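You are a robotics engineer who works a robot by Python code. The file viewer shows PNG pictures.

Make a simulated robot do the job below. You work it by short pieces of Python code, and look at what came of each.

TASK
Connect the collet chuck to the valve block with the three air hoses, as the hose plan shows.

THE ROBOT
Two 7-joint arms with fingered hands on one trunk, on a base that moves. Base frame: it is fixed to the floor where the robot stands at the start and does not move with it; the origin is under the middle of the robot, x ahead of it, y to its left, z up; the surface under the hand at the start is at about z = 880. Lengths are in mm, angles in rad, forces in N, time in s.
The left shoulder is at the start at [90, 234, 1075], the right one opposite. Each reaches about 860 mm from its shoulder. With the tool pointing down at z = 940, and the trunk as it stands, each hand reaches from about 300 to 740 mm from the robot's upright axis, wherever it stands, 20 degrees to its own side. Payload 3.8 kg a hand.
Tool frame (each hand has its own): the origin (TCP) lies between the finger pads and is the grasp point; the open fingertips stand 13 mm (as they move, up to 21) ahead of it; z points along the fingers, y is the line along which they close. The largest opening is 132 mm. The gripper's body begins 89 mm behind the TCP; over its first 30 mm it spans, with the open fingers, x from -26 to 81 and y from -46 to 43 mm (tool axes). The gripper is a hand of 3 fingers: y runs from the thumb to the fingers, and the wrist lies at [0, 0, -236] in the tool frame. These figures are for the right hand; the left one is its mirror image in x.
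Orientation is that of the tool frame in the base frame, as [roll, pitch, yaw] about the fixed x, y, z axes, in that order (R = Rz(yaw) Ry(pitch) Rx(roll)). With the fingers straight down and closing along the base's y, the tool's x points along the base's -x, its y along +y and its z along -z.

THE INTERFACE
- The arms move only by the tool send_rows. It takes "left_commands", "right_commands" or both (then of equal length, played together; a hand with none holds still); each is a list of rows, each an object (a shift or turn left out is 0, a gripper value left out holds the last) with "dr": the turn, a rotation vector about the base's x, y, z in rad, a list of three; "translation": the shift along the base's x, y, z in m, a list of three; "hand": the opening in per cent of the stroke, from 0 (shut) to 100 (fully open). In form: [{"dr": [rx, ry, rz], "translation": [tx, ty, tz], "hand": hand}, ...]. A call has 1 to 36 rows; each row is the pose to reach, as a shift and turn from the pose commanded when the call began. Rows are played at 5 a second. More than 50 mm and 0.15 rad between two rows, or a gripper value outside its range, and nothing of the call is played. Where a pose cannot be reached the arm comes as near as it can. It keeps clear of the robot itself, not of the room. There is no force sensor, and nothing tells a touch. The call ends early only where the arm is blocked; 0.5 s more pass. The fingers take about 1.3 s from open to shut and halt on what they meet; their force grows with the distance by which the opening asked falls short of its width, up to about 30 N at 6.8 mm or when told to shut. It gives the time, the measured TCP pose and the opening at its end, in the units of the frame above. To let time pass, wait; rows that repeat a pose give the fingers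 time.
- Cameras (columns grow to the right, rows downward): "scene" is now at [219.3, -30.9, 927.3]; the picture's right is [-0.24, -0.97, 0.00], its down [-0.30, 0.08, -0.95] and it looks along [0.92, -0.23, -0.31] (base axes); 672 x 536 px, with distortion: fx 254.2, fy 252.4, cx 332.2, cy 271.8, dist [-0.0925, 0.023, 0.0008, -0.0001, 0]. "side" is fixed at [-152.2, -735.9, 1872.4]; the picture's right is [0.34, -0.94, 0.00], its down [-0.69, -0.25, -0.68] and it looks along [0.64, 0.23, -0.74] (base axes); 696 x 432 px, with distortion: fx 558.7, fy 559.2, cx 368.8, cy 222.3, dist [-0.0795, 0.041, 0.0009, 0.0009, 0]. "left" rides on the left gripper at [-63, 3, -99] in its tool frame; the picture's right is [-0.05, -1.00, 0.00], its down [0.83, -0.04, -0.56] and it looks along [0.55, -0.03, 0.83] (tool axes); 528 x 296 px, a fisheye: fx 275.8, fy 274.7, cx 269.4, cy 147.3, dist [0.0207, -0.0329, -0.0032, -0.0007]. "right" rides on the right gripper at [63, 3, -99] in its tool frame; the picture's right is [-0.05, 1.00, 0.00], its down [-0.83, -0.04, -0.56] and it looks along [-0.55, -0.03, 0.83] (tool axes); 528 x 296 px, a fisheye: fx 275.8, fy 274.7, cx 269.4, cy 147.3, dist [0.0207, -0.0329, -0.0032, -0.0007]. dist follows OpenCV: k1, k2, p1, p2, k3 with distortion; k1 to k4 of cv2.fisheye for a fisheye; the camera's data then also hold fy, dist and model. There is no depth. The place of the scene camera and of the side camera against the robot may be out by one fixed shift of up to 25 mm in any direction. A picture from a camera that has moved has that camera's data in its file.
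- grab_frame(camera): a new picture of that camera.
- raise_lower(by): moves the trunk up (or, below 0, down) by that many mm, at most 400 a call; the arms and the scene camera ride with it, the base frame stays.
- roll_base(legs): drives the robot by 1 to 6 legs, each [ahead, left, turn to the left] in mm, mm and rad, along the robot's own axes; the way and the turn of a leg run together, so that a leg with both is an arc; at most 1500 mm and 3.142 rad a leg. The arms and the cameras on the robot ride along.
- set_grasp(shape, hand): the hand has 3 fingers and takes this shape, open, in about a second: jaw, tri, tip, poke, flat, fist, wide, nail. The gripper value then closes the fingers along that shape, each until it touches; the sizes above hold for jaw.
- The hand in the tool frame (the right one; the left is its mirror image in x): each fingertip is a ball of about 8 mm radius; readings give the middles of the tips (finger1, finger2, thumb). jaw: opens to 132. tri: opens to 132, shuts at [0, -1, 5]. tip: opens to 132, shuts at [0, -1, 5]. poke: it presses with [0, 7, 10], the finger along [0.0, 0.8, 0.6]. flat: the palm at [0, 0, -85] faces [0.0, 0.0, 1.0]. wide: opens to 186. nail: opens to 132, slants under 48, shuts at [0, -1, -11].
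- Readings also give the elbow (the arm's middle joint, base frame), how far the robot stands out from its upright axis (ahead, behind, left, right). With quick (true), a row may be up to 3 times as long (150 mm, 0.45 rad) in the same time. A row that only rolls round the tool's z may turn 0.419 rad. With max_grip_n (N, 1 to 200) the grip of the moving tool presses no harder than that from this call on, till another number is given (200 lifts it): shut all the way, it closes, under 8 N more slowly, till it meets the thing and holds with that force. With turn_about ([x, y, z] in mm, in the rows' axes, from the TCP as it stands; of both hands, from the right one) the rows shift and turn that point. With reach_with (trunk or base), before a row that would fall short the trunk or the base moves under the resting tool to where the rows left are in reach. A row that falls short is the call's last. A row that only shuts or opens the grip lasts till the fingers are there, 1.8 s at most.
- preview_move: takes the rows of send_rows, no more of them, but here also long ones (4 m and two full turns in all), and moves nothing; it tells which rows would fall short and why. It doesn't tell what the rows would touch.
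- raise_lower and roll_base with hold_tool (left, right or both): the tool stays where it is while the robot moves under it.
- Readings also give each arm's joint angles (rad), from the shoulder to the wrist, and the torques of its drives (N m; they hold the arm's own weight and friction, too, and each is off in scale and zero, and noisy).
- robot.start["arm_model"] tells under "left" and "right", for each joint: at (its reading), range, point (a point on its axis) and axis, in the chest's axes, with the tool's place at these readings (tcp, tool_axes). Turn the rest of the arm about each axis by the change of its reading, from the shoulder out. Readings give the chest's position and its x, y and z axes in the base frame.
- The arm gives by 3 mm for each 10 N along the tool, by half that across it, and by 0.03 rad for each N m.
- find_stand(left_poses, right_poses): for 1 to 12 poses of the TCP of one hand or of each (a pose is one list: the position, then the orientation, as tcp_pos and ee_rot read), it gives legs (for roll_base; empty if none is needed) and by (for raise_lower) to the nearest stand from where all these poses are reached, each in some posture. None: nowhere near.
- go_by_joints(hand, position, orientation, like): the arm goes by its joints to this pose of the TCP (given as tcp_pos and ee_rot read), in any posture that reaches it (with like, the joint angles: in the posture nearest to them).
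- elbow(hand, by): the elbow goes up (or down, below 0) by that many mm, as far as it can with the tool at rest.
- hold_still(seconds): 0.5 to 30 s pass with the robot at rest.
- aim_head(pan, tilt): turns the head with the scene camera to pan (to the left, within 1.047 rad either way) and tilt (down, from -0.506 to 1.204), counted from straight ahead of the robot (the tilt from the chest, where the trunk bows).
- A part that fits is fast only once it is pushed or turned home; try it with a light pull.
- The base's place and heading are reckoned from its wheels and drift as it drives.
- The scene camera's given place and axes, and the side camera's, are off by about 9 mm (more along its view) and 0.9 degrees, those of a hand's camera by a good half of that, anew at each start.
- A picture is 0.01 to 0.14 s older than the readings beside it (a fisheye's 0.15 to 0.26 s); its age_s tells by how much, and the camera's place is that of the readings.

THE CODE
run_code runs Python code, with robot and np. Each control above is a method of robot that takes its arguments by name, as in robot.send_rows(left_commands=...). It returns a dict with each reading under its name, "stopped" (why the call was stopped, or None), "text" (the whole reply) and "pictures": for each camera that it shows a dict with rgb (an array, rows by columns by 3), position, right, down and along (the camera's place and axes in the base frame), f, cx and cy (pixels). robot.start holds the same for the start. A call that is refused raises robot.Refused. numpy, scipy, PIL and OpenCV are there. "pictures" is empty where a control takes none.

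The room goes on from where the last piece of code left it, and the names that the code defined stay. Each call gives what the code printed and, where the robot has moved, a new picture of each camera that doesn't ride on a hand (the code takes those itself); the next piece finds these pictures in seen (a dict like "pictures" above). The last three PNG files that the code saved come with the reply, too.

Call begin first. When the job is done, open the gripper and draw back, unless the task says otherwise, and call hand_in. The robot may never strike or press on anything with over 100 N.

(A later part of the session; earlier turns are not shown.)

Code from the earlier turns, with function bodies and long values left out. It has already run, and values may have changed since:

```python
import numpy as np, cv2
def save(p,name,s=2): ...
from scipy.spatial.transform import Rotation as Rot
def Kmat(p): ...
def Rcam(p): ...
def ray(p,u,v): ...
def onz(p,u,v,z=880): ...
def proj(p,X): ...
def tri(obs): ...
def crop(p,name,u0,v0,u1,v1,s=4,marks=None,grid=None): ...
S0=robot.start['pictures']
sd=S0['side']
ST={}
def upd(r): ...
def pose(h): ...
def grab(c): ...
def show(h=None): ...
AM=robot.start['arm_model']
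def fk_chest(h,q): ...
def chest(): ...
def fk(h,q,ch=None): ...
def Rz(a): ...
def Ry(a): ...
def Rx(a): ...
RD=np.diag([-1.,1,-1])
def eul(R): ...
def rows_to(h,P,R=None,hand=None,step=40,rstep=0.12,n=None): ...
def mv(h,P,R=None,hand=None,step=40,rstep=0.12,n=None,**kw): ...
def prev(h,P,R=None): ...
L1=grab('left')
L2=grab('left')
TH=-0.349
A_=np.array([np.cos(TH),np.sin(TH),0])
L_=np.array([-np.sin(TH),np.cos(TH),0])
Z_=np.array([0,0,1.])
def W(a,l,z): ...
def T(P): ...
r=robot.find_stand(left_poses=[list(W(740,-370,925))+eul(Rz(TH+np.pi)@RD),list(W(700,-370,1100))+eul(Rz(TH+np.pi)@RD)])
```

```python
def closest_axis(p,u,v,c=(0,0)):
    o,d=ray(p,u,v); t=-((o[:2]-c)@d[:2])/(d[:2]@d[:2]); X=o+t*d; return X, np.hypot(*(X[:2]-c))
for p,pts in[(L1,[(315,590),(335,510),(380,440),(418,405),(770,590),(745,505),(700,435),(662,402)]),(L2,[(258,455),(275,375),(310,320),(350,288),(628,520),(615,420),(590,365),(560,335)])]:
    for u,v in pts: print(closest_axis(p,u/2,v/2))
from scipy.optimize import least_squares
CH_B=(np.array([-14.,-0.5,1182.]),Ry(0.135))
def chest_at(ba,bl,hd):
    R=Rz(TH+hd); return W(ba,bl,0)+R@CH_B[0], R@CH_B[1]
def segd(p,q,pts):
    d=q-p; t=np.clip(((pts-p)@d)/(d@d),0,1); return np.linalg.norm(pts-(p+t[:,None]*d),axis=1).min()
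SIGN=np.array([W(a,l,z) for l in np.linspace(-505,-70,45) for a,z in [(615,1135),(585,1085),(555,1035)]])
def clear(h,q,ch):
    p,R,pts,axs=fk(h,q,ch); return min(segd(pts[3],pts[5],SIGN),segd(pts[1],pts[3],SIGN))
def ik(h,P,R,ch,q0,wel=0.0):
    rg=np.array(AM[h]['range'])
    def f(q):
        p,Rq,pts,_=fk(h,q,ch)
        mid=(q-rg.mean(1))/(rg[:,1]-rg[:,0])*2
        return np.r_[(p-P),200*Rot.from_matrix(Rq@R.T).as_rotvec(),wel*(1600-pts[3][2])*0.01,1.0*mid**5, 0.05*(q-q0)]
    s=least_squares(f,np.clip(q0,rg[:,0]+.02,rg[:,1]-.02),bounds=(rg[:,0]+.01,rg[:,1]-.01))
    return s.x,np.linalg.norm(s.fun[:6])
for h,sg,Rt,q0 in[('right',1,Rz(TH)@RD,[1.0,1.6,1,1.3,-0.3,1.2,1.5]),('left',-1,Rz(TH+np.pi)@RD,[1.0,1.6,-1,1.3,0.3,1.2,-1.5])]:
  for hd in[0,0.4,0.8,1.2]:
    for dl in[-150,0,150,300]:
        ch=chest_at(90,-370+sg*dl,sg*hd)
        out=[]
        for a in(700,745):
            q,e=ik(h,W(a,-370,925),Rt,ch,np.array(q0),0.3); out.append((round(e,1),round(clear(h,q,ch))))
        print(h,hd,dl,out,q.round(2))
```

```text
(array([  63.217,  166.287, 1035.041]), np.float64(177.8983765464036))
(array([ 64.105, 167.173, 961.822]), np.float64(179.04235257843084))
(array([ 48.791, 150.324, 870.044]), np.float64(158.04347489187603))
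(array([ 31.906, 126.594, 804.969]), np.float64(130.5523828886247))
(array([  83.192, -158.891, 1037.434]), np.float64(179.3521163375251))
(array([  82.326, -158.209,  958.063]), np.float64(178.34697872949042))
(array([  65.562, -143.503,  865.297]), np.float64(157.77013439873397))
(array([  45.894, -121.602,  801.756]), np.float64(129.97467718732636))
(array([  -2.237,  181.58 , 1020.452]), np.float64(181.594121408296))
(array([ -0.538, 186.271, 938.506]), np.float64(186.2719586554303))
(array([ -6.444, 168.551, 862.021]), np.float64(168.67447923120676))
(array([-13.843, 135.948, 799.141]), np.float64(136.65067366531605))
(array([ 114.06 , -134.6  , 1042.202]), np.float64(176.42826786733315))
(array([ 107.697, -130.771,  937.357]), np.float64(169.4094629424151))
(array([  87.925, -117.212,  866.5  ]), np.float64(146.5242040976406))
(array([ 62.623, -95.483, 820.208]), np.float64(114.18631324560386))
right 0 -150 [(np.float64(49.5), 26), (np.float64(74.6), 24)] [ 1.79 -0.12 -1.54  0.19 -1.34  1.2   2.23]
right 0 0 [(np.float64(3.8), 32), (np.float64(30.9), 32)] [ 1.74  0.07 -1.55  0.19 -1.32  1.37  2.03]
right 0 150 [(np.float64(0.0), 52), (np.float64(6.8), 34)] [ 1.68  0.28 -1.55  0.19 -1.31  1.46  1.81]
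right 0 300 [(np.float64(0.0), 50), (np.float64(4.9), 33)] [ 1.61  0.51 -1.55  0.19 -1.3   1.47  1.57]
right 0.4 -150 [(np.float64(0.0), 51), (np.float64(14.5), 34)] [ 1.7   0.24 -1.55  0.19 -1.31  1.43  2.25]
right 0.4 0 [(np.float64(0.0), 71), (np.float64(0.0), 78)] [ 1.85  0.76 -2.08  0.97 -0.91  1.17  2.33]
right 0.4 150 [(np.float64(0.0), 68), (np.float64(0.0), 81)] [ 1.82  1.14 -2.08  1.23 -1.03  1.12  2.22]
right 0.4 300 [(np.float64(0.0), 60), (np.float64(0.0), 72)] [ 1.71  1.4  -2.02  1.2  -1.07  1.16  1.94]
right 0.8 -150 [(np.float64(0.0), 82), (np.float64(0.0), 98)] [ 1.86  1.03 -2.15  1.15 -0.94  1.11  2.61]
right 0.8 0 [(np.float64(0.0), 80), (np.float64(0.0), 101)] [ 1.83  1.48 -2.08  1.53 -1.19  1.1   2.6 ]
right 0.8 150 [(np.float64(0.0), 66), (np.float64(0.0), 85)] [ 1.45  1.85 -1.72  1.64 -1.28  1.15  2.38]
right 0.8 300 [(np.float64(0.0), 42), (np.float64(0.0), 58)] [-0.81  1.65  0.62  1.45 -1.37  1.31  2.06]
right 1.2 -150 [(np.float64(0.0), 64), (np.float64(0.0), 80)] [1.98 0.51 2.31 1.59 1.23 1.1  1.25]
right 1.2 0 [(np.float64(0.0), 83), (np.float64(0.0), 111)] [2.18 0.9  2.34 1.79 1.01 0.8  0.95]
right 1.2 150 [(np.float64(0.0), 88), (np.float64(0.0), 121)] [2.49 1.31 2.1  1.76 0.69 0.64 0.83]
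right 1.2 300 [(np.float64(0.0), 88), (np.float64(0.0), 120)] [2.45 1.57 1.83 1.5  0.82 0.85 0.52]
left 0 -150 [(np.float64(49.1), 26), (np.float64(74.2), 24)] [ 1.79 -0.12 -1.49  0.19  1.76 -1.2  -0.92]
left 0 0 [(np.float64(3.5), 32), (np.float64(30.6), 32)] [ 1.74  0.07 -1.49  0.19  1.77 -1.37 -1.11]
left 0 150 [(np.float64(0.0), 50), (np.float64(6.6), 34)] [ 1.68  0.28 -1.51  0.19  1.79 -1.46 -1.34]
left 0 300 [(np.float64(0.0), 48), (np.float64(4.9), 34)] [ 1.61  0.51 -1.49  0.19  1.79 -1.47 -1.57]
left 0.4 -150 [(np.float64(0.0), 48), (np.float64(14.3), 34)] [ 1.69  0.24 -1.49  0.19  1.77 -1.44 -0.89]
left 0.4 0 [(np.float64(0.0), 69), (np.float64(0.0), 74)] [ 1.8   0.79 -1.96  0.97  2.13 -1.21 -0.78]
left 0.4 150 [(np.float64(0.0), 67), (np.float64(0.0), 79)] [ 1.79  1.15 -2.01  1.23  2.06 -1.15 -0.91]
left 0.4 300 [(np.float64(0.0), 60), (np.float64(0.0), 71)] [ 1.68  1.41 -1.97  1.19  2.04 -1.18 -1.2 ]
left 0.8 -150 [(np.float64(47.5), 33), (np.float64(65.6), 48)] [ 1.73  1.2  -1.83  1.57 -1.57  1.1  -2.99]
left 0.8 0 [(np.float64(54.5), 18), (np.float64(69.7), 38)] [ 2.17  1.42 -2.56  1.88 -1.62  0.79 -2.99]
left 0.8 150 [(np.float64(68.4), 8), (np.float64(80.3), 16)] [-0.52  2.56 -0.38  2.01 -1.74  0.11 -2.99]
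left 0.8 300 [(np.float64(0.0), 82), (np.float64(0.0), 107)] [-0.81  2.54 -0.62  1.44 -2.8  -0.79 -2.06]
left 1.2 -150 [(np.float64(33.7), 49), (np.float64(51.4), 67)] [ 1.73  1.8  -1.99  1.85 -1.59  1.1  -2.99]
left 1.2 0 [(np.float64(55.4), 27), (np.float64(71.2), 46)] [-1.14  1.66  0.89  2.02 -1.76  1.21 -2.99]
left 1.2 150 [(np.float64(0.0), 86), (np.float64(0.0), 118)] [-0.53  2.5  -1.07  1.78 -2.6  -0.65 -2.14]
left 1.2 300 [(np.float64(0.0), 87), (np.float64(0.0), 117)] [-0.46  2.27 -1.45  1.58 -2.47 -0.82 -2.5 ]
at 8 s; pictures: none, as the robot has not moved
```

```python
for p,pts in[(L1,[(322,103),(272,400),(380,445),(950,545),(1050,490)]),(L2,[(235,3),(145,165),(335,290),(720,505),(800,483)])]:
    for u,v in pts: print((u,v),T(onz(p,u/2,v/2,0)))
sc=S0['scene']
for u,v in[(232,431),(170,535),(430,445),(276,456),(490,449),(610,478)]: print('scene',T(onz(sc,u,v,0)))
print(T(onz(sd,185,404,0)))
upd(robot.aim_head(pan=0.2,tilt=1.0)); p=grab('scene'); save(p,'a.png',1); SA=p
upd(robot.aim_head(pan=-1.0,tilt=0.9)); p=grab('scene'); save(p,'b.png',1); SB=p
upd(robot.aim_head(pan=-0.3,tilt=0.3));
```

```text
(322, 103) [-43.392 520.368   0.   ]
(272, 400) [-1072.958   510.437     0.   ]
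(380, 445) [-1116.054   114.41      0.   ]
(950, 545) [-1068.968 -3232.855     0.   ]
(1050, 490) [ -455.096 -3958.293     0.   ]
(235, 3) [-407.01   515.655    0.   ]
(145, 165) [-1102.164   487.366     0.   ]
(335, 290) [-1084.904  -317.258     0.   ]
(720, 505) [-1033.75  -3589.003     0.   ]
(800, 483) [ -397.103 -3606.068     0.   ]
scene [899.21  528.911   0.   ]
scene [555.244 549.255   0.   ]
scene [ 922.497 -256.196    0.   ]
scene [821.545 319.111   0.   ]
scene [ 919.526 -482.591   -0.   ]
scene [ 847.623 -848.136    0.   ]
[337.219 302.624   0.   ]
at 12 s; pictures: scene, side, a.png, b.png
```

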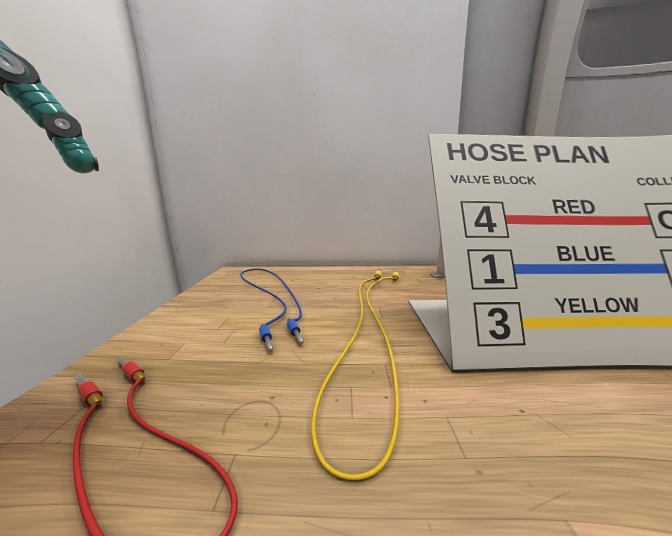

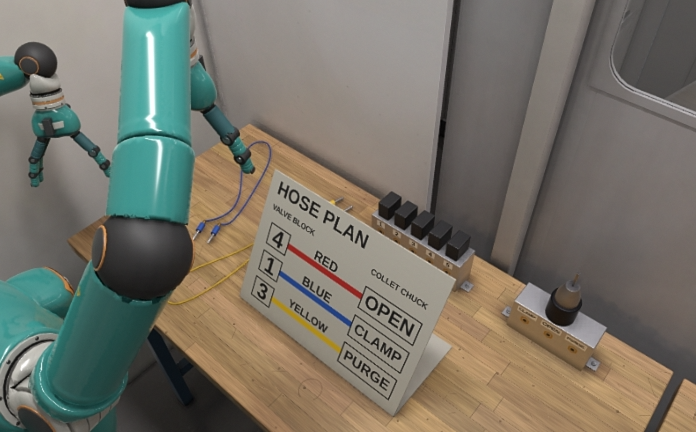

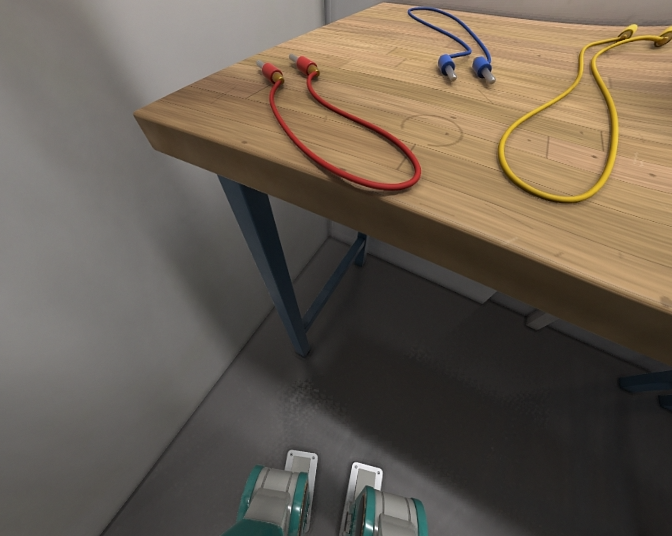

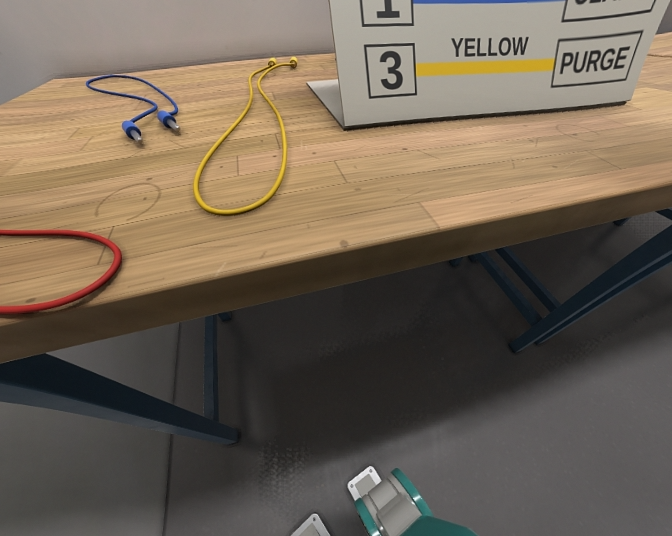

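```python
for u,v in[(105,535),(200,405),(328,237),(303,355),(480,302)]: print(T(onz(SA,u,v,0)))
print('elbow l',T(ST['left_elbow']))
mv('left',[371,22,1130],RD); show()
def base(): 
    x,y,h=ST['robot x, y, heading']; t=T([x,y,0]); return t[0],t[1],h-TH
def drive(a,l,hd,**kw):
    x,y,h=ST['robot x, y, heading']; d=Rz(-h)@(W(a,l,0)-[x,y,0]); dh=hd+TH-h
    legs=[]
    if np.hypot(d[0],d[1])>2: legs.append([float(d[0]),float(d[1]),0.])
    if abs(dh)>0.01: legs.append([0.,0.,float(dh)])
    r=upd(robot.roll_base(legs=legs,**kw)); print('base',np.round(base(),3)); return r
drive(-150,-250,0.349); show()
```

```text
[-413.053  506.049    0.   ]
[-11.494 525.349  -0.   ]
[897.787 548.136   0.   ]
[337.91  313.695   0.   ]
[ 932.279 -227.272    0.   ]
elbow l [ 146.259  480.054 1246.   ]
ERR [-4.9  2.1  0.4] 0.00619758535537611 time_s: 13.9
left_tcp_pos: [375.9, 19.9, 1129.6]
left_ee_rot: [-3.139, 0.005, -3.139]
left_finger_gap: 132.0
left_shape: jaw
left_fingertips: [[-12.7, 73.5, 5.3], [11.9, 74.0, 5.5], [-0.2, -74.4, 4.3]]
left_joint angles: [1.899, 0.735, -1.11, 1.77, -1.237, 1.756, -0.065]
left_joint torques: [9.29, 2
left [375.9, 19.9, 1129.6] [-3.139, 0.005, -3.139] gap 132.0 q [1.899, 0.735, -1.11, 1.77, -1.237, 1.756, -0.065] elb [327.4, 308.3, 1301.5]
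right [328.7, -292.0, 1353.2] [3.141, 0.003, -3.141] gap 131.9 q [-0.122, 2.566, 0.812, 1.325, -0.63, 1.977, 2.061] elb [87.2, -400.1, 1449.2]
t 13.9 base [-0.9, 0.4, 0.001] chest [-14.6, -0.4, 1182.2] [0.9908, 0.0, -0.1355] out [461.0, 280.0, 368.0, 481.0] trunk [-478.0, 3.0]
base [-143.392 -239.364    0.351]
left [157.3, -156.9, 1128.1] [-3.138, 0.001, -3.136] gap 132.0 q [1.897, 0.737, -1.108, 1.773, -1.236, 1.754, -0.061] elb [110.8, 132.1, 1298.8]
right [111.1, -470.3, 1351.9] [3.141, 0.003, -3.141] gap 131.9 q [-0.122, 2.566, 0.812, 1.325, -0.63, 1.977, 2.061] elb [-129.3, -576.7, 1447.8]
t 16.7 base [-216.6, -175.9, 0.002] chest [-233.0, -177.6, 1180.9] [0.9907, 0.0001, -0.1361] out [461.0, 280.0, 369.0, 480.0] trunk [-479.0, 3.0]
at 17 s; pictures: scene, side
```

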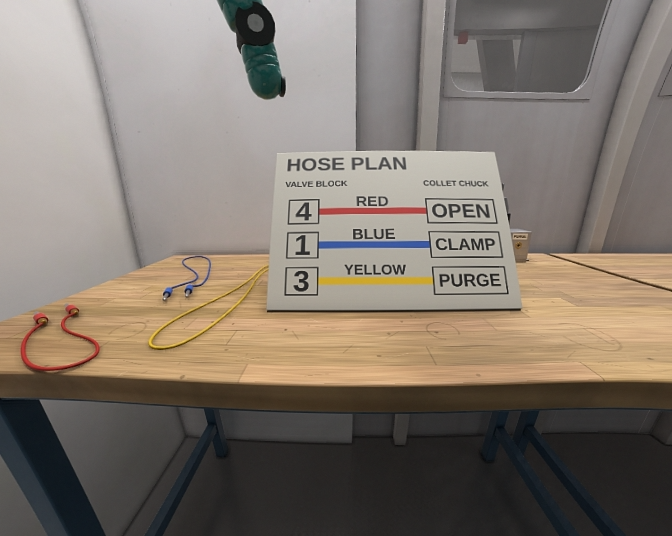

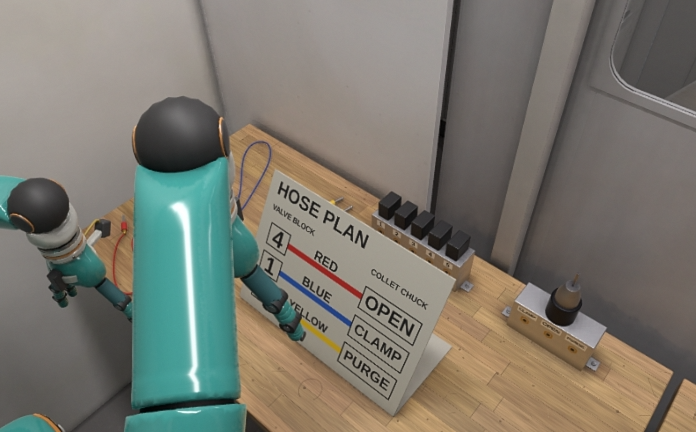

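```python
def RB(P):
    x,y,h=ST['robot x, y, heading']; return Rz(h)@np.array(P,float)+[x,y,0]
def RBR(R): return Rz(ST['robot x, y, heading'][2])@R
def settle(t=0.6): upd(robot.hold_still(seconds=t))
settle()
mv('left',RB([340,320,950]),RBR(RD),hand=10); show('left')
prev('left',RB([250,320,600]),RBR(RD))
mv('left',RB([250,320,600]),RBR(RD)); show('left')
prev('left',RB([40,320,420]),RBR(RD));
```

```text
left [123.2, 146.3, 952.5] [-3.136, 0.001, -3.136] gap 18.4 q [1.227, 1.627, -1.134, 2.238, -1.494, 1.375, -0.656] elb [-81.6, 360.2, 1241.5]
t 19.5 base [-216.7, -176.0, 0.002] chest [-233.1, -177.8, 1180.6] [0.9904, 0.0, -0.1379] out [427.0, 280.0, 612.0, 481.0] trunk [-479.0, 3.0]
every row is in reach
left fingertips at the last pose, as now bent (base frame): [[44.0, 156.0, 594.0], [20.0, 156.0, 594.0], [32.0, 125.0, 594.0]]
left [32.6, 141.9, 598.6] [3.138, 0.0, 3.138] gap 11.3 q [0.641, 1.127, -1.475, 1.838, -2.368, 0.869, -0.415] elb [-71.4, 327.9, 1041.2]
t 22.0 base [-216.7, -176.0, 0.002] chest [-233.5, -177.8, 1181.1] [0.9909, 0.0001, -0.1349] out [377.0, 280.0, 578.0, 481.0] trunk [-479.0, 3.0]
left hand would fall short: row 7 (row 7: joint 5 at its end (1 is at the shoulder); short by 13.0 mm and 0.0 rad; another posture of the arm reaches the last pose; with reach_with the robot looks for a place from which the rows are in reach)
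left fingertips at the last pose, as now bent (base frame): [[-166.0, 160.0, 414.0], [-190.0, 160.0, 414.0], [-178.0, 131.0, 415.0]]
at 22 s; pictures: scene, side
```

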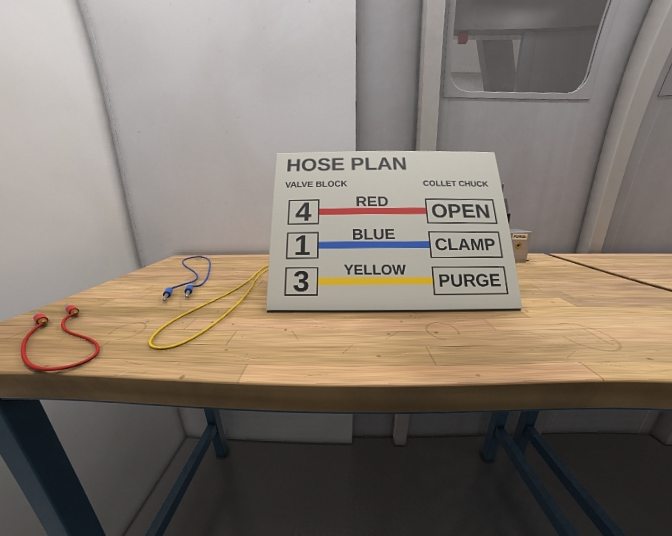

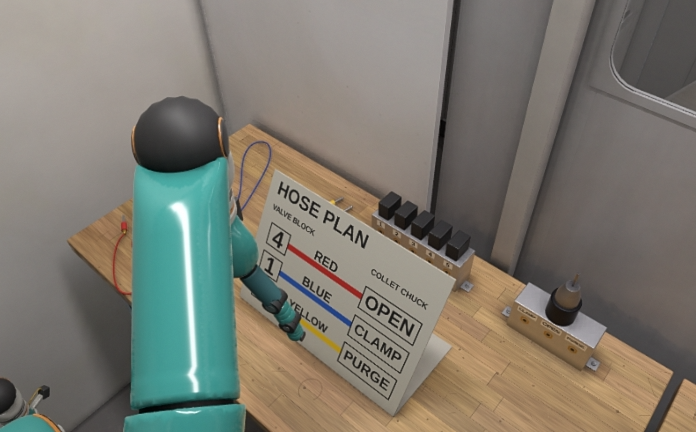

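```python
for q in ([0,0.15,-0.3,0.4,-1.5,0,0],[-0.1,0.15,-0.3,0.5,-1.8,0.2,-0.5]):
    p,R,pts,_=fk('left',q); x,y,h=ST['robot x, y, heading']; print(p-[x,y,0],R[:,2],pts[[1,3,5]]-[x,y,0])
q=[-0.1,0.15,-0.3,0.5,-1.8,0.2,-0.5]
p,R,pts,_=fk('left',q)
try:
    r=upd(robot.go_by_joints(hand='left',position=list(p),orientation=eul(R),like=q)); show()
except robot.Refused as e: print(e)
```

```text
[ 90.709 303.074 333.097] [ 0.243  0.024 -0.97 ] [[   3.008  241.154 1178.405]
 [ -12.196  280.654  857.39 ]
 [  33.093  297.455  562.241]]
[ 31.933 251.321 334.714] [ 0.139 -0.168 -0.976] [[   1.003  241.124 1178.775]
 [ -45.908  280.986  860.888]
 [  -1.065  290.949  565.362]]
left [-184.8, 74.4, 336.0] [-3.098, -0.218, -1.058] gap 11.3 q [-0.093, 0.175, -0.41, 0.497, -1.681, 0.168, -0.508] elb [-261.8, 109.9, 863.0]
right [109.6, -470.8, 1351.8] [3.141, 0.004, -3.141] gap 131.9 q [-0.124, 2.566, 0.812, 1.325, -0.63, 1.977, 2.061] elb [-130.8, -580.7, 1446.1]
t 25.0 base [-216.7, -176.0, 0.002] chest [-233.7, -177.2, 1181.9] [0.991, 0.0001, -0.1342] out [377.0, 280.0, 353.0, 480.0] trunk [-479.0, 3.0]
at 25 s; pictures: scene, side
```

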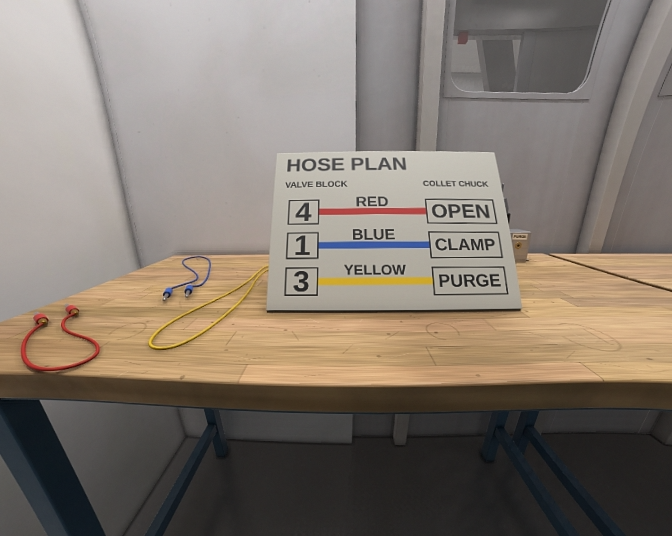

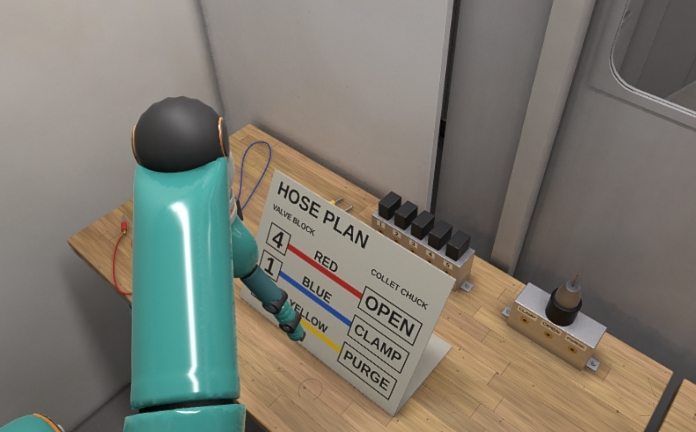

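```python
def ik2(h,P,R,ch,q0,ez):
    rg=np.array(AM[h]['range'])
    def f(q):
        p,Rq,pts,_=fk(h,q,ch)
        return np.r_[(p-P),200*Rot.from_matrix(Rq@R.T).as_rotvec(),0.05*(ez-pts[3][2]),0.01*(q-q0)]
    s=least_squares(f,np.clip(q0,rg[:,0]+.02,rg[:,1]-.02),bounds=(rg[:,0]+.01,rg[:,1]-.01),max_nfev=60)
    return s.x,np.linalg.norm(s.fun[:6])
rng=np.random.default_rng(0)
def fams(P,R,ch,ez,n=25):
    rg=np.array(AM['right']['range']); out=[]
    for i in range(n):
        q,e=ik2('right',P,R,ch,rng.uniform(rg[:,0],rg[:,1]),ez)
        if e<1 and not any(np.abs(q-o).max()<0.5 for o in out): out.append(q)
    for q in sorted(out,key=lambda q:q[0]):
        p,_,pts,_=fk('right',q,ch); print('  ',q.round(2),'elb',T(pts[3]).round(),'clr',round(clear('right',q,ch)))
RI=Rz(TH)@RD
for hd,bl in[(0.6,-220),(0.9,-220)]:
    print(hd,bl); fams(W(715,-370,925),RI,chest_at(90,bl,hd),1400)
```

```text
0.6 -220
   [-0.88  2.56  0.3   1.47 -0.62  0.84  2.09] elb [ 500. -475. 1341.] clr 84
   [-0.88  2.56  0.3   1.47  2.52 -0.84 -1.05] elb [ 500. -475. 1341.] clr 84
   [ 2.14  1.44 -2.56  1.61 -1.03  0.92  2.33] elb [ 518. -520. 1329.] clr 85
   [ 2.14  1.44 -2.56  1.61  2.12 -0.92 -0.82] elb [ 518. -520. 1329.] clr 85
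   [2.15 0.46 2.56 1.61 1.01 0.91 0.95] elb [ 502. -247. 1332.] clr 83
   [ 2.15  0.46  2.56  1.61 -2.13 -0.91 -2.2 ] elb [ 502. -247. 1332.] clr 83
0.9 -220
   [-1.14  1.75  0.9   1.74 -1.36  1.19  2.48] elb [ 520. -571. 1267.] clr 71
   [-0.5   2.56 -0.53  1.78 -0.12  0.59  1.67] elb [ 525. -386. 1392.] clr 94
   [-0.43  2.49 -0.52  1.78  2.85 -0.61 -1.33] elb [ 525. -407. 1389.] clr 94
   [ 2.42  1.05  2.53  1.8  -2.66 -0.56 -2.02] elb [ 547. -305. 1400.] clr 97
   [2.42 1.05 2.53 1.8  0.49 0.56 1.12] elb [ 547. -305. 1400.] clr 97
at 25 s; pictures: none, as the robot has not moved
```

```python
drive(-143,-240,1.0)
drive(20,-230,1.0); settle()
upd(robot.aim_head(pan=-1.0,tilt=0.7)); SC1=grab('scene'); show('right')
R1=grab('right'); save(R1,'a.png')
```

```text
base [-144.365 -241.953    1.   ]
base [  14.269 -227.538    1.002]
right [377.6, -253.4, 1353.5] [3.139, 0.003, -2.489] gap 131.9 q [-0.124, 2.566, 0.812, 1.325, -0.63, 1.977, 2.061] elb [254.5, -487.7, 1449.5]
t 31.1 base [-64.2, -218.8, 0.653] chest [-73.1, -229.9, 1180.9] [0.7858, 0.6038, -0.1342] out [377.0, 280.0, 353.0, 481.0] trunk [-479.0, 3.0]
at 31 s; pictures: scene, side, a.png
```

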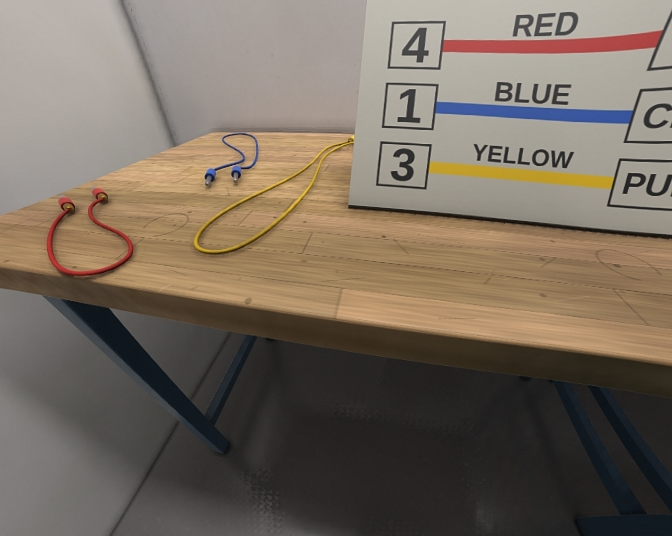

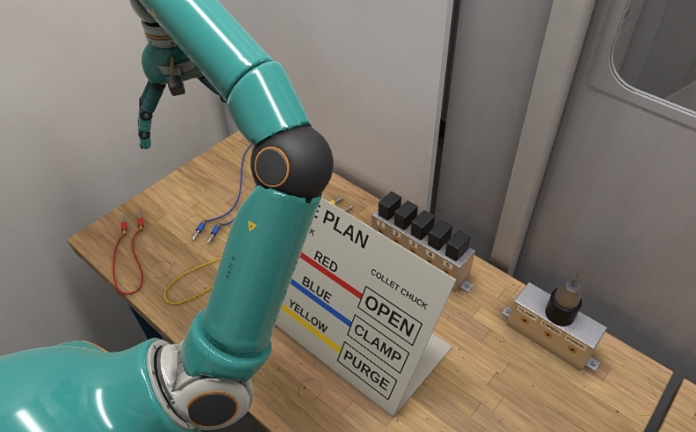

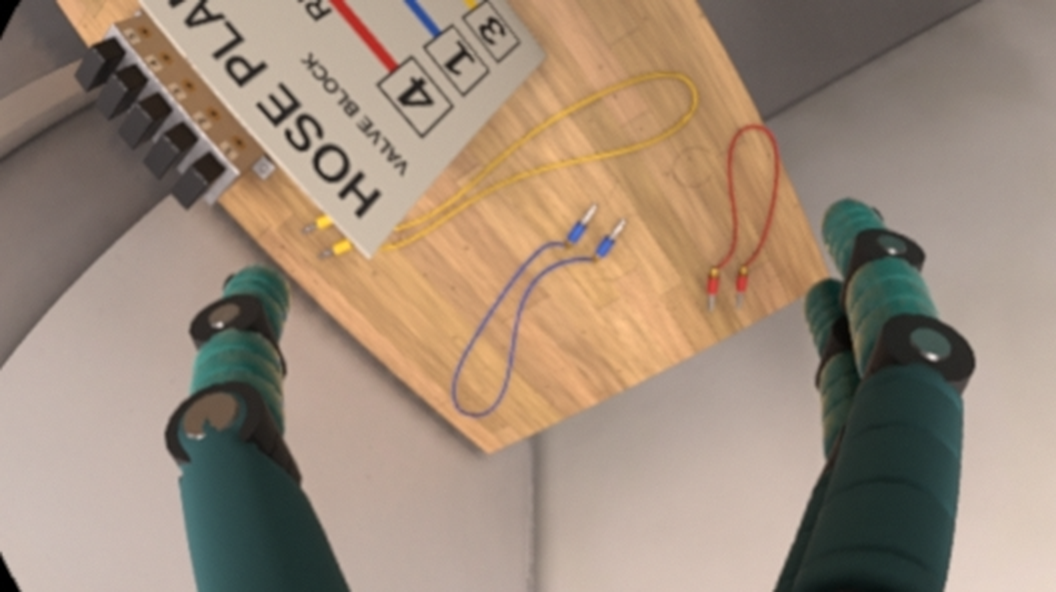

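```python
for u,v in[(0,268),(340,321),(672,364),(349,207)]: print(T(onz(SC1,u,v)))
for u,v in[(697,0),(765,120),(489,454),(546,58)]: print(T(onz(R1,u/2,v/2)))
drive(70,-230,1.0); settle()
prev('right',W(680,-300,1230),RI)
mv('right',W(680,-300,1230),RI); settle(); show('right'); print(T(ST['right_elbow']))
R2=grab('right'); save(R2,'a.png')
```

```text
[295.664 245.858 880.   ]
[302.812 -96.045 880.   ]
[ 308.458 -317.952  880.   ]
[487.36  -74.371 880.   ]
[288.697 -46.085 880.   ]
[286.943 109.09  880.   ]
[872.113 360.299 880.   ]
[452.934 -78.241 880.   ]
base [  76.937 -233.359    1.005]
every row is in reach
right fingertips at the last pose, as now bent (base frame): [[550.0, -441.0, 1224.0], [573.0, -449.0, 1224.0], [511.0, -585.0, 1226.0]]
right [538.4, -514.4, 1229.0] [3.139, 0.0, 2.8] gap 131.9 q [0.71, 2.274, -0.424, 1.529, -0.935, 1.813, 2.47] elb [282.8, -645.0, 1376.0]
t 36.1 base [-7.3, -245.6, 0.656] chest [-23.3, -252.9, 1182.4] [0.7865, 0.6035, -0.131] out [349.0, 280.0, 352.0, 604.0] trunk [-479.0, 3.0]
[ 486.315 -509.41  1376.   ]
at 36 s; pictures: scene, side, a.png
```

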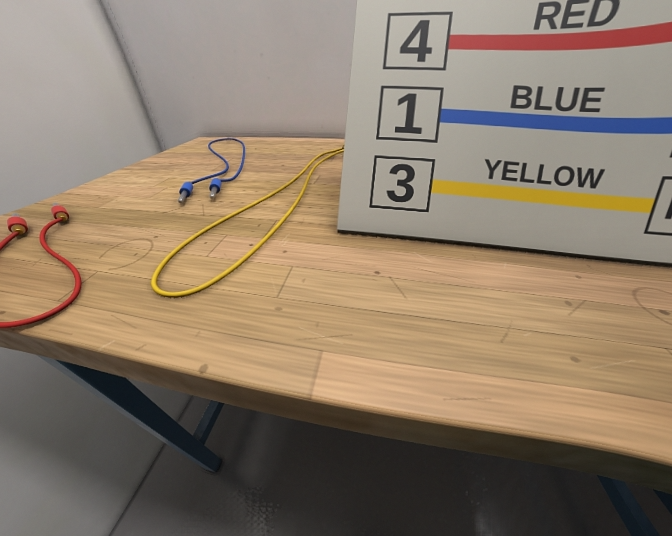

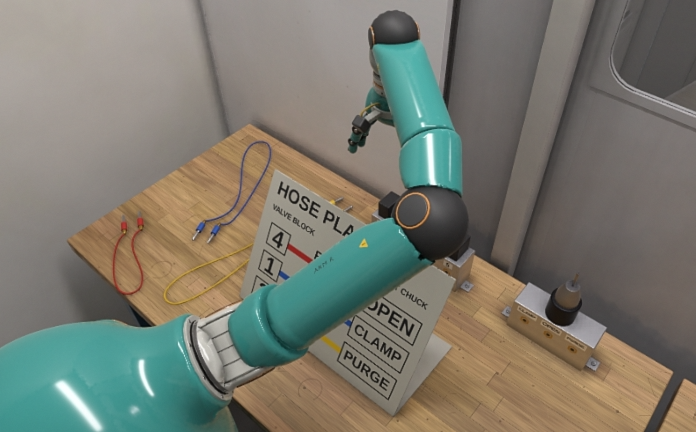

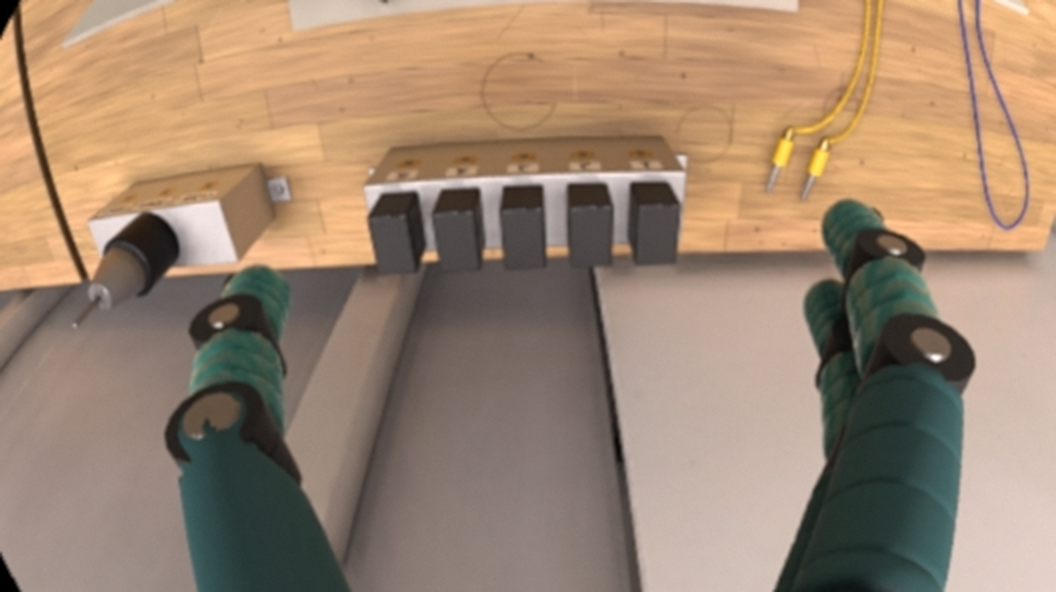

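```python
H='right'
def RT(yaw=0,lean=0,side=0):
    # yaw about vertical relative to table normal; lean>0 tips fingers forward (along plug dir); side>0 tips fingers to the left
    return Rz(TH+yaw)@Ry(-lean)@Rx(side)@RD
def look(P,R,name=None,**kw):
    mv(H,P,R,**kw); settle(0.7); p=grab(H); p['base']=base(); p['q']=list(ST['right_joint angles'])
    if name: save(p,name)
    return p
R3=look(W(690,-330,1210),RT(1.3),'a.png'); show(H)
R4=look(W(690,-180,1210),RT(1.3),'b.png'); show(H)
R5=look(W(560,-330,1230),RT(0,0.1),'c.png'); show(H)
```

```text
right [533.8, -548.1, 1209.4] [-3.138, -0.003, -2.198] gap 131.9 q [0.997, 2.258, -0.696, 1.583, -1.021, 1.826, 1.15] elb [273.6, -667.2, 1356.8]
t 39.4 base [-7.3, -245.6, 0.656] chest [-23.3, -252.9, 1182.4] [0.7865, 0.6035, -0.131] out [288.0, 280.0, 352.0, 658.0] trunk [-479.0, 3.0]
right [584.4, -401.4, 1210.0] [-3.14, -0.002, -2.194] gap 131.9 q [-0.145, 2.368, 0.271, 1.346, -0.799, 1.653, 1.267] elb [339.0, -561.8, 1401.5]
t 41.8 base [-7.3, -245.6, 0.656] chest [-23.0, -252.3, 1181.8] [0.7866, 0.6036, -0.1301] out [414.0, 280.0, 352.0, 573.0] trunk [-479.0, 3.0]
ERR [-1.406  4.097 -1.6  ] 0.006453165202525485 time_s: 44.5
left_tcp_pos: [-137.7, -21.5, 334.8]
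left_ee_rot: [-3.099, -0.217, -0.406]
left_finger_gap: 11.3
left_shape: jaw
left_fingertips: [[-12.0, 13.5, 4.9], [12.1, 13.7, 4.9], [-0.6, -15.3, 3.8]]
left_joint angles: [-0.091, 0.18, -0.428, 0.504, -1.695, 0.164, -0.476]
left_joint torques: [-1.5
right [414.6, -504.4, 1229.7] [3.14, 0.102, 2.796] gap 131.9 q [1.22, 2.539, -0.677, 2.049, -0.846, 1.782, 2.688] elb [179.7, -683.7, 1371.7]
t 45.2 base [-7.3, -245.6, 0.656] chest [-22.2, -251.8, 1181.8] [0.786, 0.6031, -0.1357] out [280.0, 280.0, 354.0, 537.0] trunk [-479.0, 3.0]
at 45 s; pictures: scene, side, a.png, b.png, c.png
```

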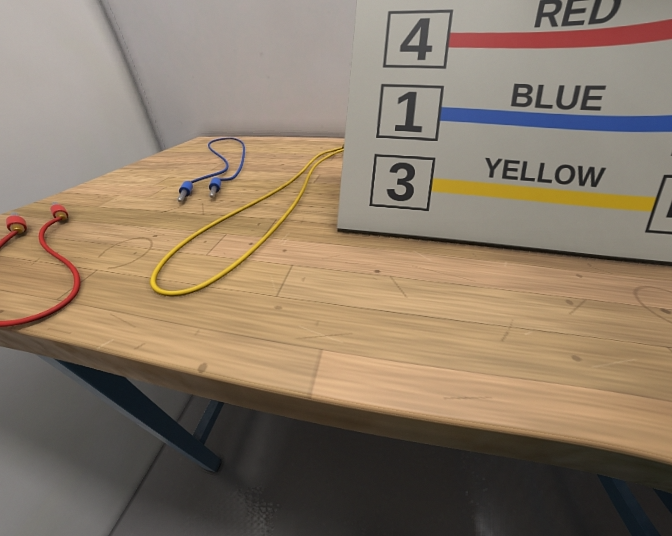

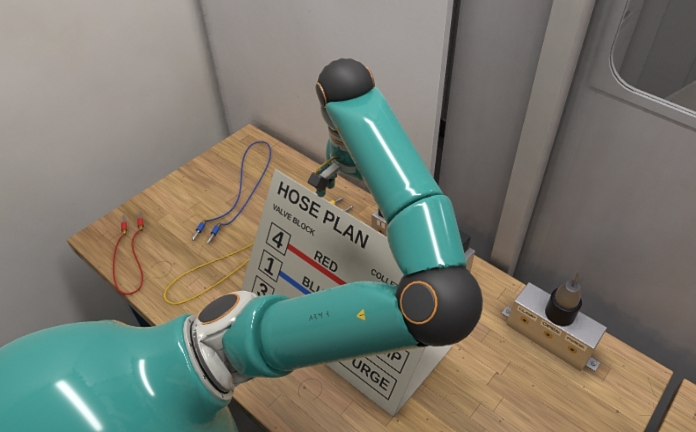

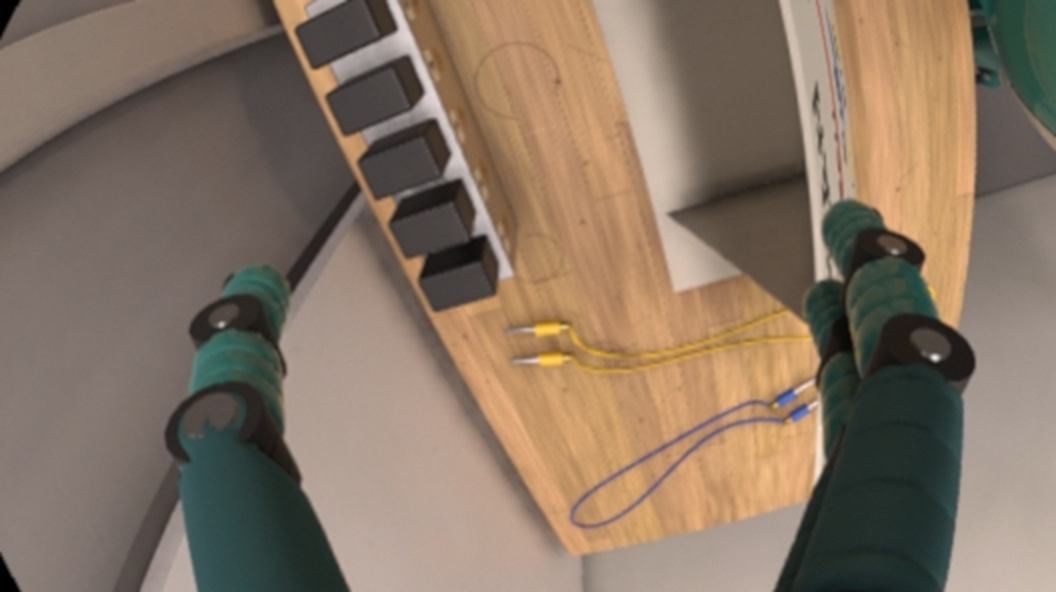

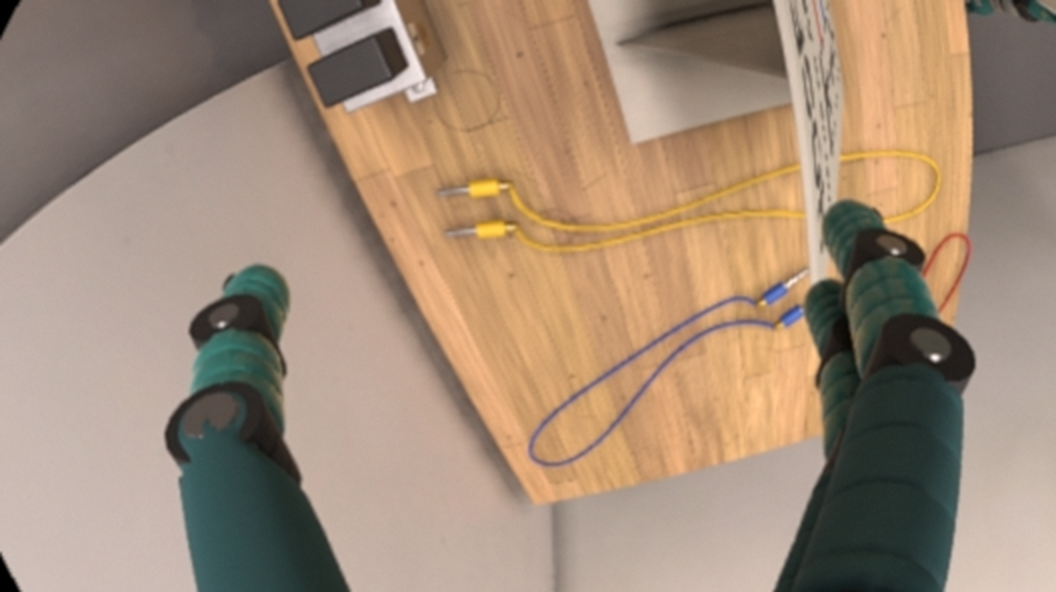

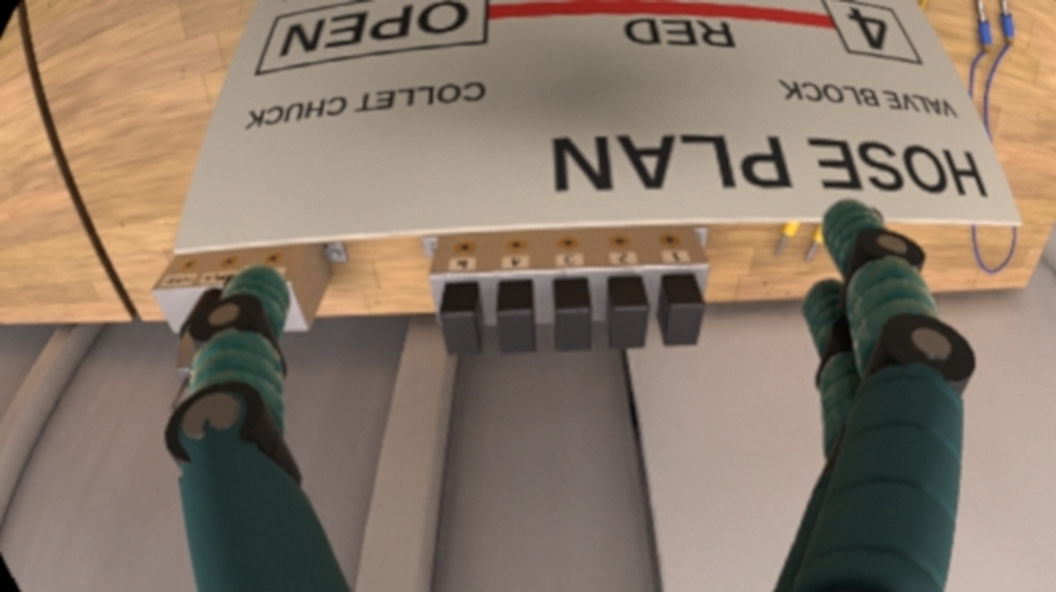

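```python
def t2(*obs):
    X,e=tri([(p,(u+.5)/2-.5,(v+.5)/2-.5) for p,u,v in obs]); return T(X).round(1),e
def z2(p,u,v,z=880): return T(onz(p,(u+.5)/2-.5,(v+.5)/2-.5,z)).round(1)
print('signTL',t2((R5,1021,224),(R1,370,259)),t2((R5,1021,224),(R3,821,482)))
for z in(1120,1130,1140): print(z,z2(R5,600,226,z),z2(R5,176,251,z),z2(R5,1021,224,z),z2(R4,772,0,z),z2(R4,807,250,z),z2(R3,780,0,z),z2(R3,812,250,z))
print('foot',t2((R2,798,10),(R3,675,292),(R4,633,143)),z2(R2,293,30))
print('port1',t2((R2,641,153),(R5,670,240),(R4,413,42)))
for i,(a,b) in enumerate([((641,153),(670,240)),((583,154),(620,241)),((524,156),(568,243)),((465,160),(516,244)),((409,164),(465,247))]): print(i+1,t2((R2,*a),(R5,*b)))
print('block top corner',t2((R2,686,169),(R5,709,264),(R3,514,276),(R4,427,78)))
print('sol top',t2((R2,677,262),(R5,698,343),(R3,434,311),(R4,325,107)))
print('sol top front',t2((R2,679,203),(R5,703,303),(R3,494,294),(R4,395,78)))
print('yel',t2((R2,783,152),(R3,547,329),(R4,484,188)),t2((R2,818,162),(R3,551,359),(R4,492,230)),t2((R2,769,190),(R3,507,332),(R4,439,193)))
print('chuck ports',[t2((R2,*a),(R5,*b)) for a,b in[((209,186),(273,258)),((168,194),(229,261))]])
print('wall',t2((R2,1047,248),(R3,574,555),(R4,535,503)))
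```

```text
signTL (array([ 606.5,  -76.8, 1136.4]), [1.8, 1.8]) (array([ 596.6, -103.2, 1146.8]), [8.1, 8.1])
1120 [ 620.3 -308.  1120. ] [ 618.6 -522.3 1120. ] [ 619.   -53.2 1120. ] [ 592.6 -206.1 1120. ] [ 593.1 -100.7 1120. ] [ 591.2 -359.  1120. ] [ 592.9 -253.3 1120. ]
1130 [ 613.9 -309.  1130. ] [ 612.3 -512.8 1130. ] [ 612.7  -66.8 1130. ] [ 596.5 -207.6 1130. ] [ 597.  -107.8 1130. ] [ 595.3 -360.6 1130. ] [ 596.9 -260.4 1130. ]
1140 [ 607.6 -310.1 1140. ] [ 606.  -503.3 1140. ] [ 606.3  -80.4 1140. ] [ 600.4 -209.2 1140. ] [ 600.9 -114.9 1140. ] [ 599.3 -362.1 1140. ] [ 600.8 -267.5 1140. ]
foot (array([641. , -85.3, 887.9]), [1.8, 0.5, 1.6]) [ 643.  -502.9  880. ]
port1 (array([ 765.9, -221.3,  916.2]), [3.3, 2.1, 2.7])
1 (array([ 757.5, -225.9,  931.5]), [0.4, 0.4])
2 (array([ 757.6, -270. ,  930.4]), [0.2, 0.2])
3 (array([ 757.3, -314.8,  931. ]), [0.4, 0.4])
4 (array([ 759.4, -360.2,  926.3]), [0.0, 0.0])
5 (array([ 758.9, -404.7,  927.7]), [0.2, 0.2])
block top corner (array([ 754.9, -199. ,  971.9]), [1.3, 2.5, 1.4, 2.6])
sol top (array([ 807.8, -210.5, 1009.2]), [1.5, 1.6, 0.9, 1.8])
sol top front (array([ 762.8, -211.7, 1010.5]), [2.4, 3.1, 1.2, 4.3])
yel (array([766.1, -89.7, 896.3]), [2.5, 0.5, 2.1]) (array([774.7, -51.2, 894.1]), [3.1, 0.4, 2.7]) (array([803.3, -97.5, 894.7]), [2.4, 0.3, 2.1])
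chuck ports [(array([ 758.3, -592.4,  927.4]), [0.1, 0.1]), (array([ 762.2, -649. ,  920.7]), [0.2, 0.2])]
wall (array([867.2, 341.8, 889.3]), [3.8, 2.2, 2.8])
at 45 s; pictures: none, as the robot has not moved
```

```python
mv(H,W(640,-250,1230),RT(0,0))
drive(75,-40,1.0); settle(); show(H); print(T(pose(H)[0]))
CAL=[]
CAL.append(look(W(690,60,1050),RT(0,0),'a.png',hand=100)); show(H)
CAL.append(look(W(720,20,980),RT(0.0,0),'b.png')); show(H)
CAL.append(look(W(700,60,980),RT(1.5,0),'c.png')); show(H); print(T(ST['right_elbow']))
```

```text
ERR [ 0.128  3.318 -2.7  ] 0.0034206034859202636 time_s: 46.3
left_tcp_pos: [-137.5, -21.1, 334.9]
left_ee_rot: [-3.1, -0.219, -0.409]
left_finger_gap: 11.3
left_shape: jaw
left_fingertips: [[-12.0, 13.5, 4.9], [12.1, 13.7, 4.9], [-0.6, -15.3, 3.8]]
left_joint angles: [-0.091, 0.182, -0.433, 0.506, -1.7, 0.162, -0.468]
left_joint torques: [-2.37, 
base [ 75.261 -41.889   1.009]
right [581.6, -276.5, 1231.2] [-3.141, 0.002, 2.8] gap 131.9 q [0.628, 2.206, -0.178, 1.641, -0.929, 1.85, 2.709] elb [367.5, -456.6, 1367.4]
t 48.8 base [56.6, -64.7, 0.66] chest [41.4, -74.6, 1180.7] [0.7841, 0.6054, -0.1367] out [369.0, 280.0, 355.0, 576.0] trunk [-478.0, 3.0]
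[ 641.09   -60.948 1231.2  ]
ERR [-3.779 -3.368  0.3  ] 0.006562305252377888 time_s: 50.6
left_tcp_pos: [-74.0, 156.7, 335.3]
left_ee_rot: [-3.098, -0.216, -0.405]
left_finger_gap: 11.3
left_shape: jaw
left_fingertips: [[-12.0, 13.5, 4.9], [12.1, 13.7, 4.9], [-0.6, -15.3, 3.8]]
left_joint angles: [-0.091, 0.182, -0.435, 0.508, -1.7, 0.162, -0.464]
left_joint torques: [-1.72,
right [672.9, -176.0, 1049.7] [-3.141, -0.006, 2.79] gap 131.9 q [-0.529, 2.424, 0.319, 1.506, -0.764, 1.192, 2.62] elb [444.0, -344.8, 1377.9]
t 51.3 base [56.6, -64.7, 0.66] chest [42.5, -73.5, 1180.9] [0.784, 0.6054, -0.137] out [502.0, 280.0, 355.0, 536.0] trunk [-478.0, 3.0]
right [680.0, -228.6, 980.5] [-3.141, 0.003, 2.79] gap 131.9 q [-0.634, 2.32, 0.274, 1.548, -0.853, 1.044, 2.564] elb [450.9, -371.0, 1348.9]
t 53.1 base [56.6, -64.7, 0.66] chest [42.4, -73.4, 1182.3] [0.784, 0.6054, -0.1372] out [476.0, 280.0, 355.0, 573.0] trunk [-478.0, 3.0]
right [677.8, -184.9, 980.2] [-3.14, 0.001, -1.988] gap 131.9 q [-0.822, 2.334, 0.557, 1.524, -0.937, 1.098, 1.19] elb [462.1, -360.4, 1336.0]
t 56.7 base [56.6, -64.7, 0.66] chest [42.1, -73.6, 1182.6] [0.7842, 0.6055, -0.1355] out [469.0, 280.0, 354.0, 557.0] trunk [-478.0, 3.0]
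[ 557.484 -180.654 1336.   ]
at 57 s; pictures: scene, side, a.png, b.png, c.png
```

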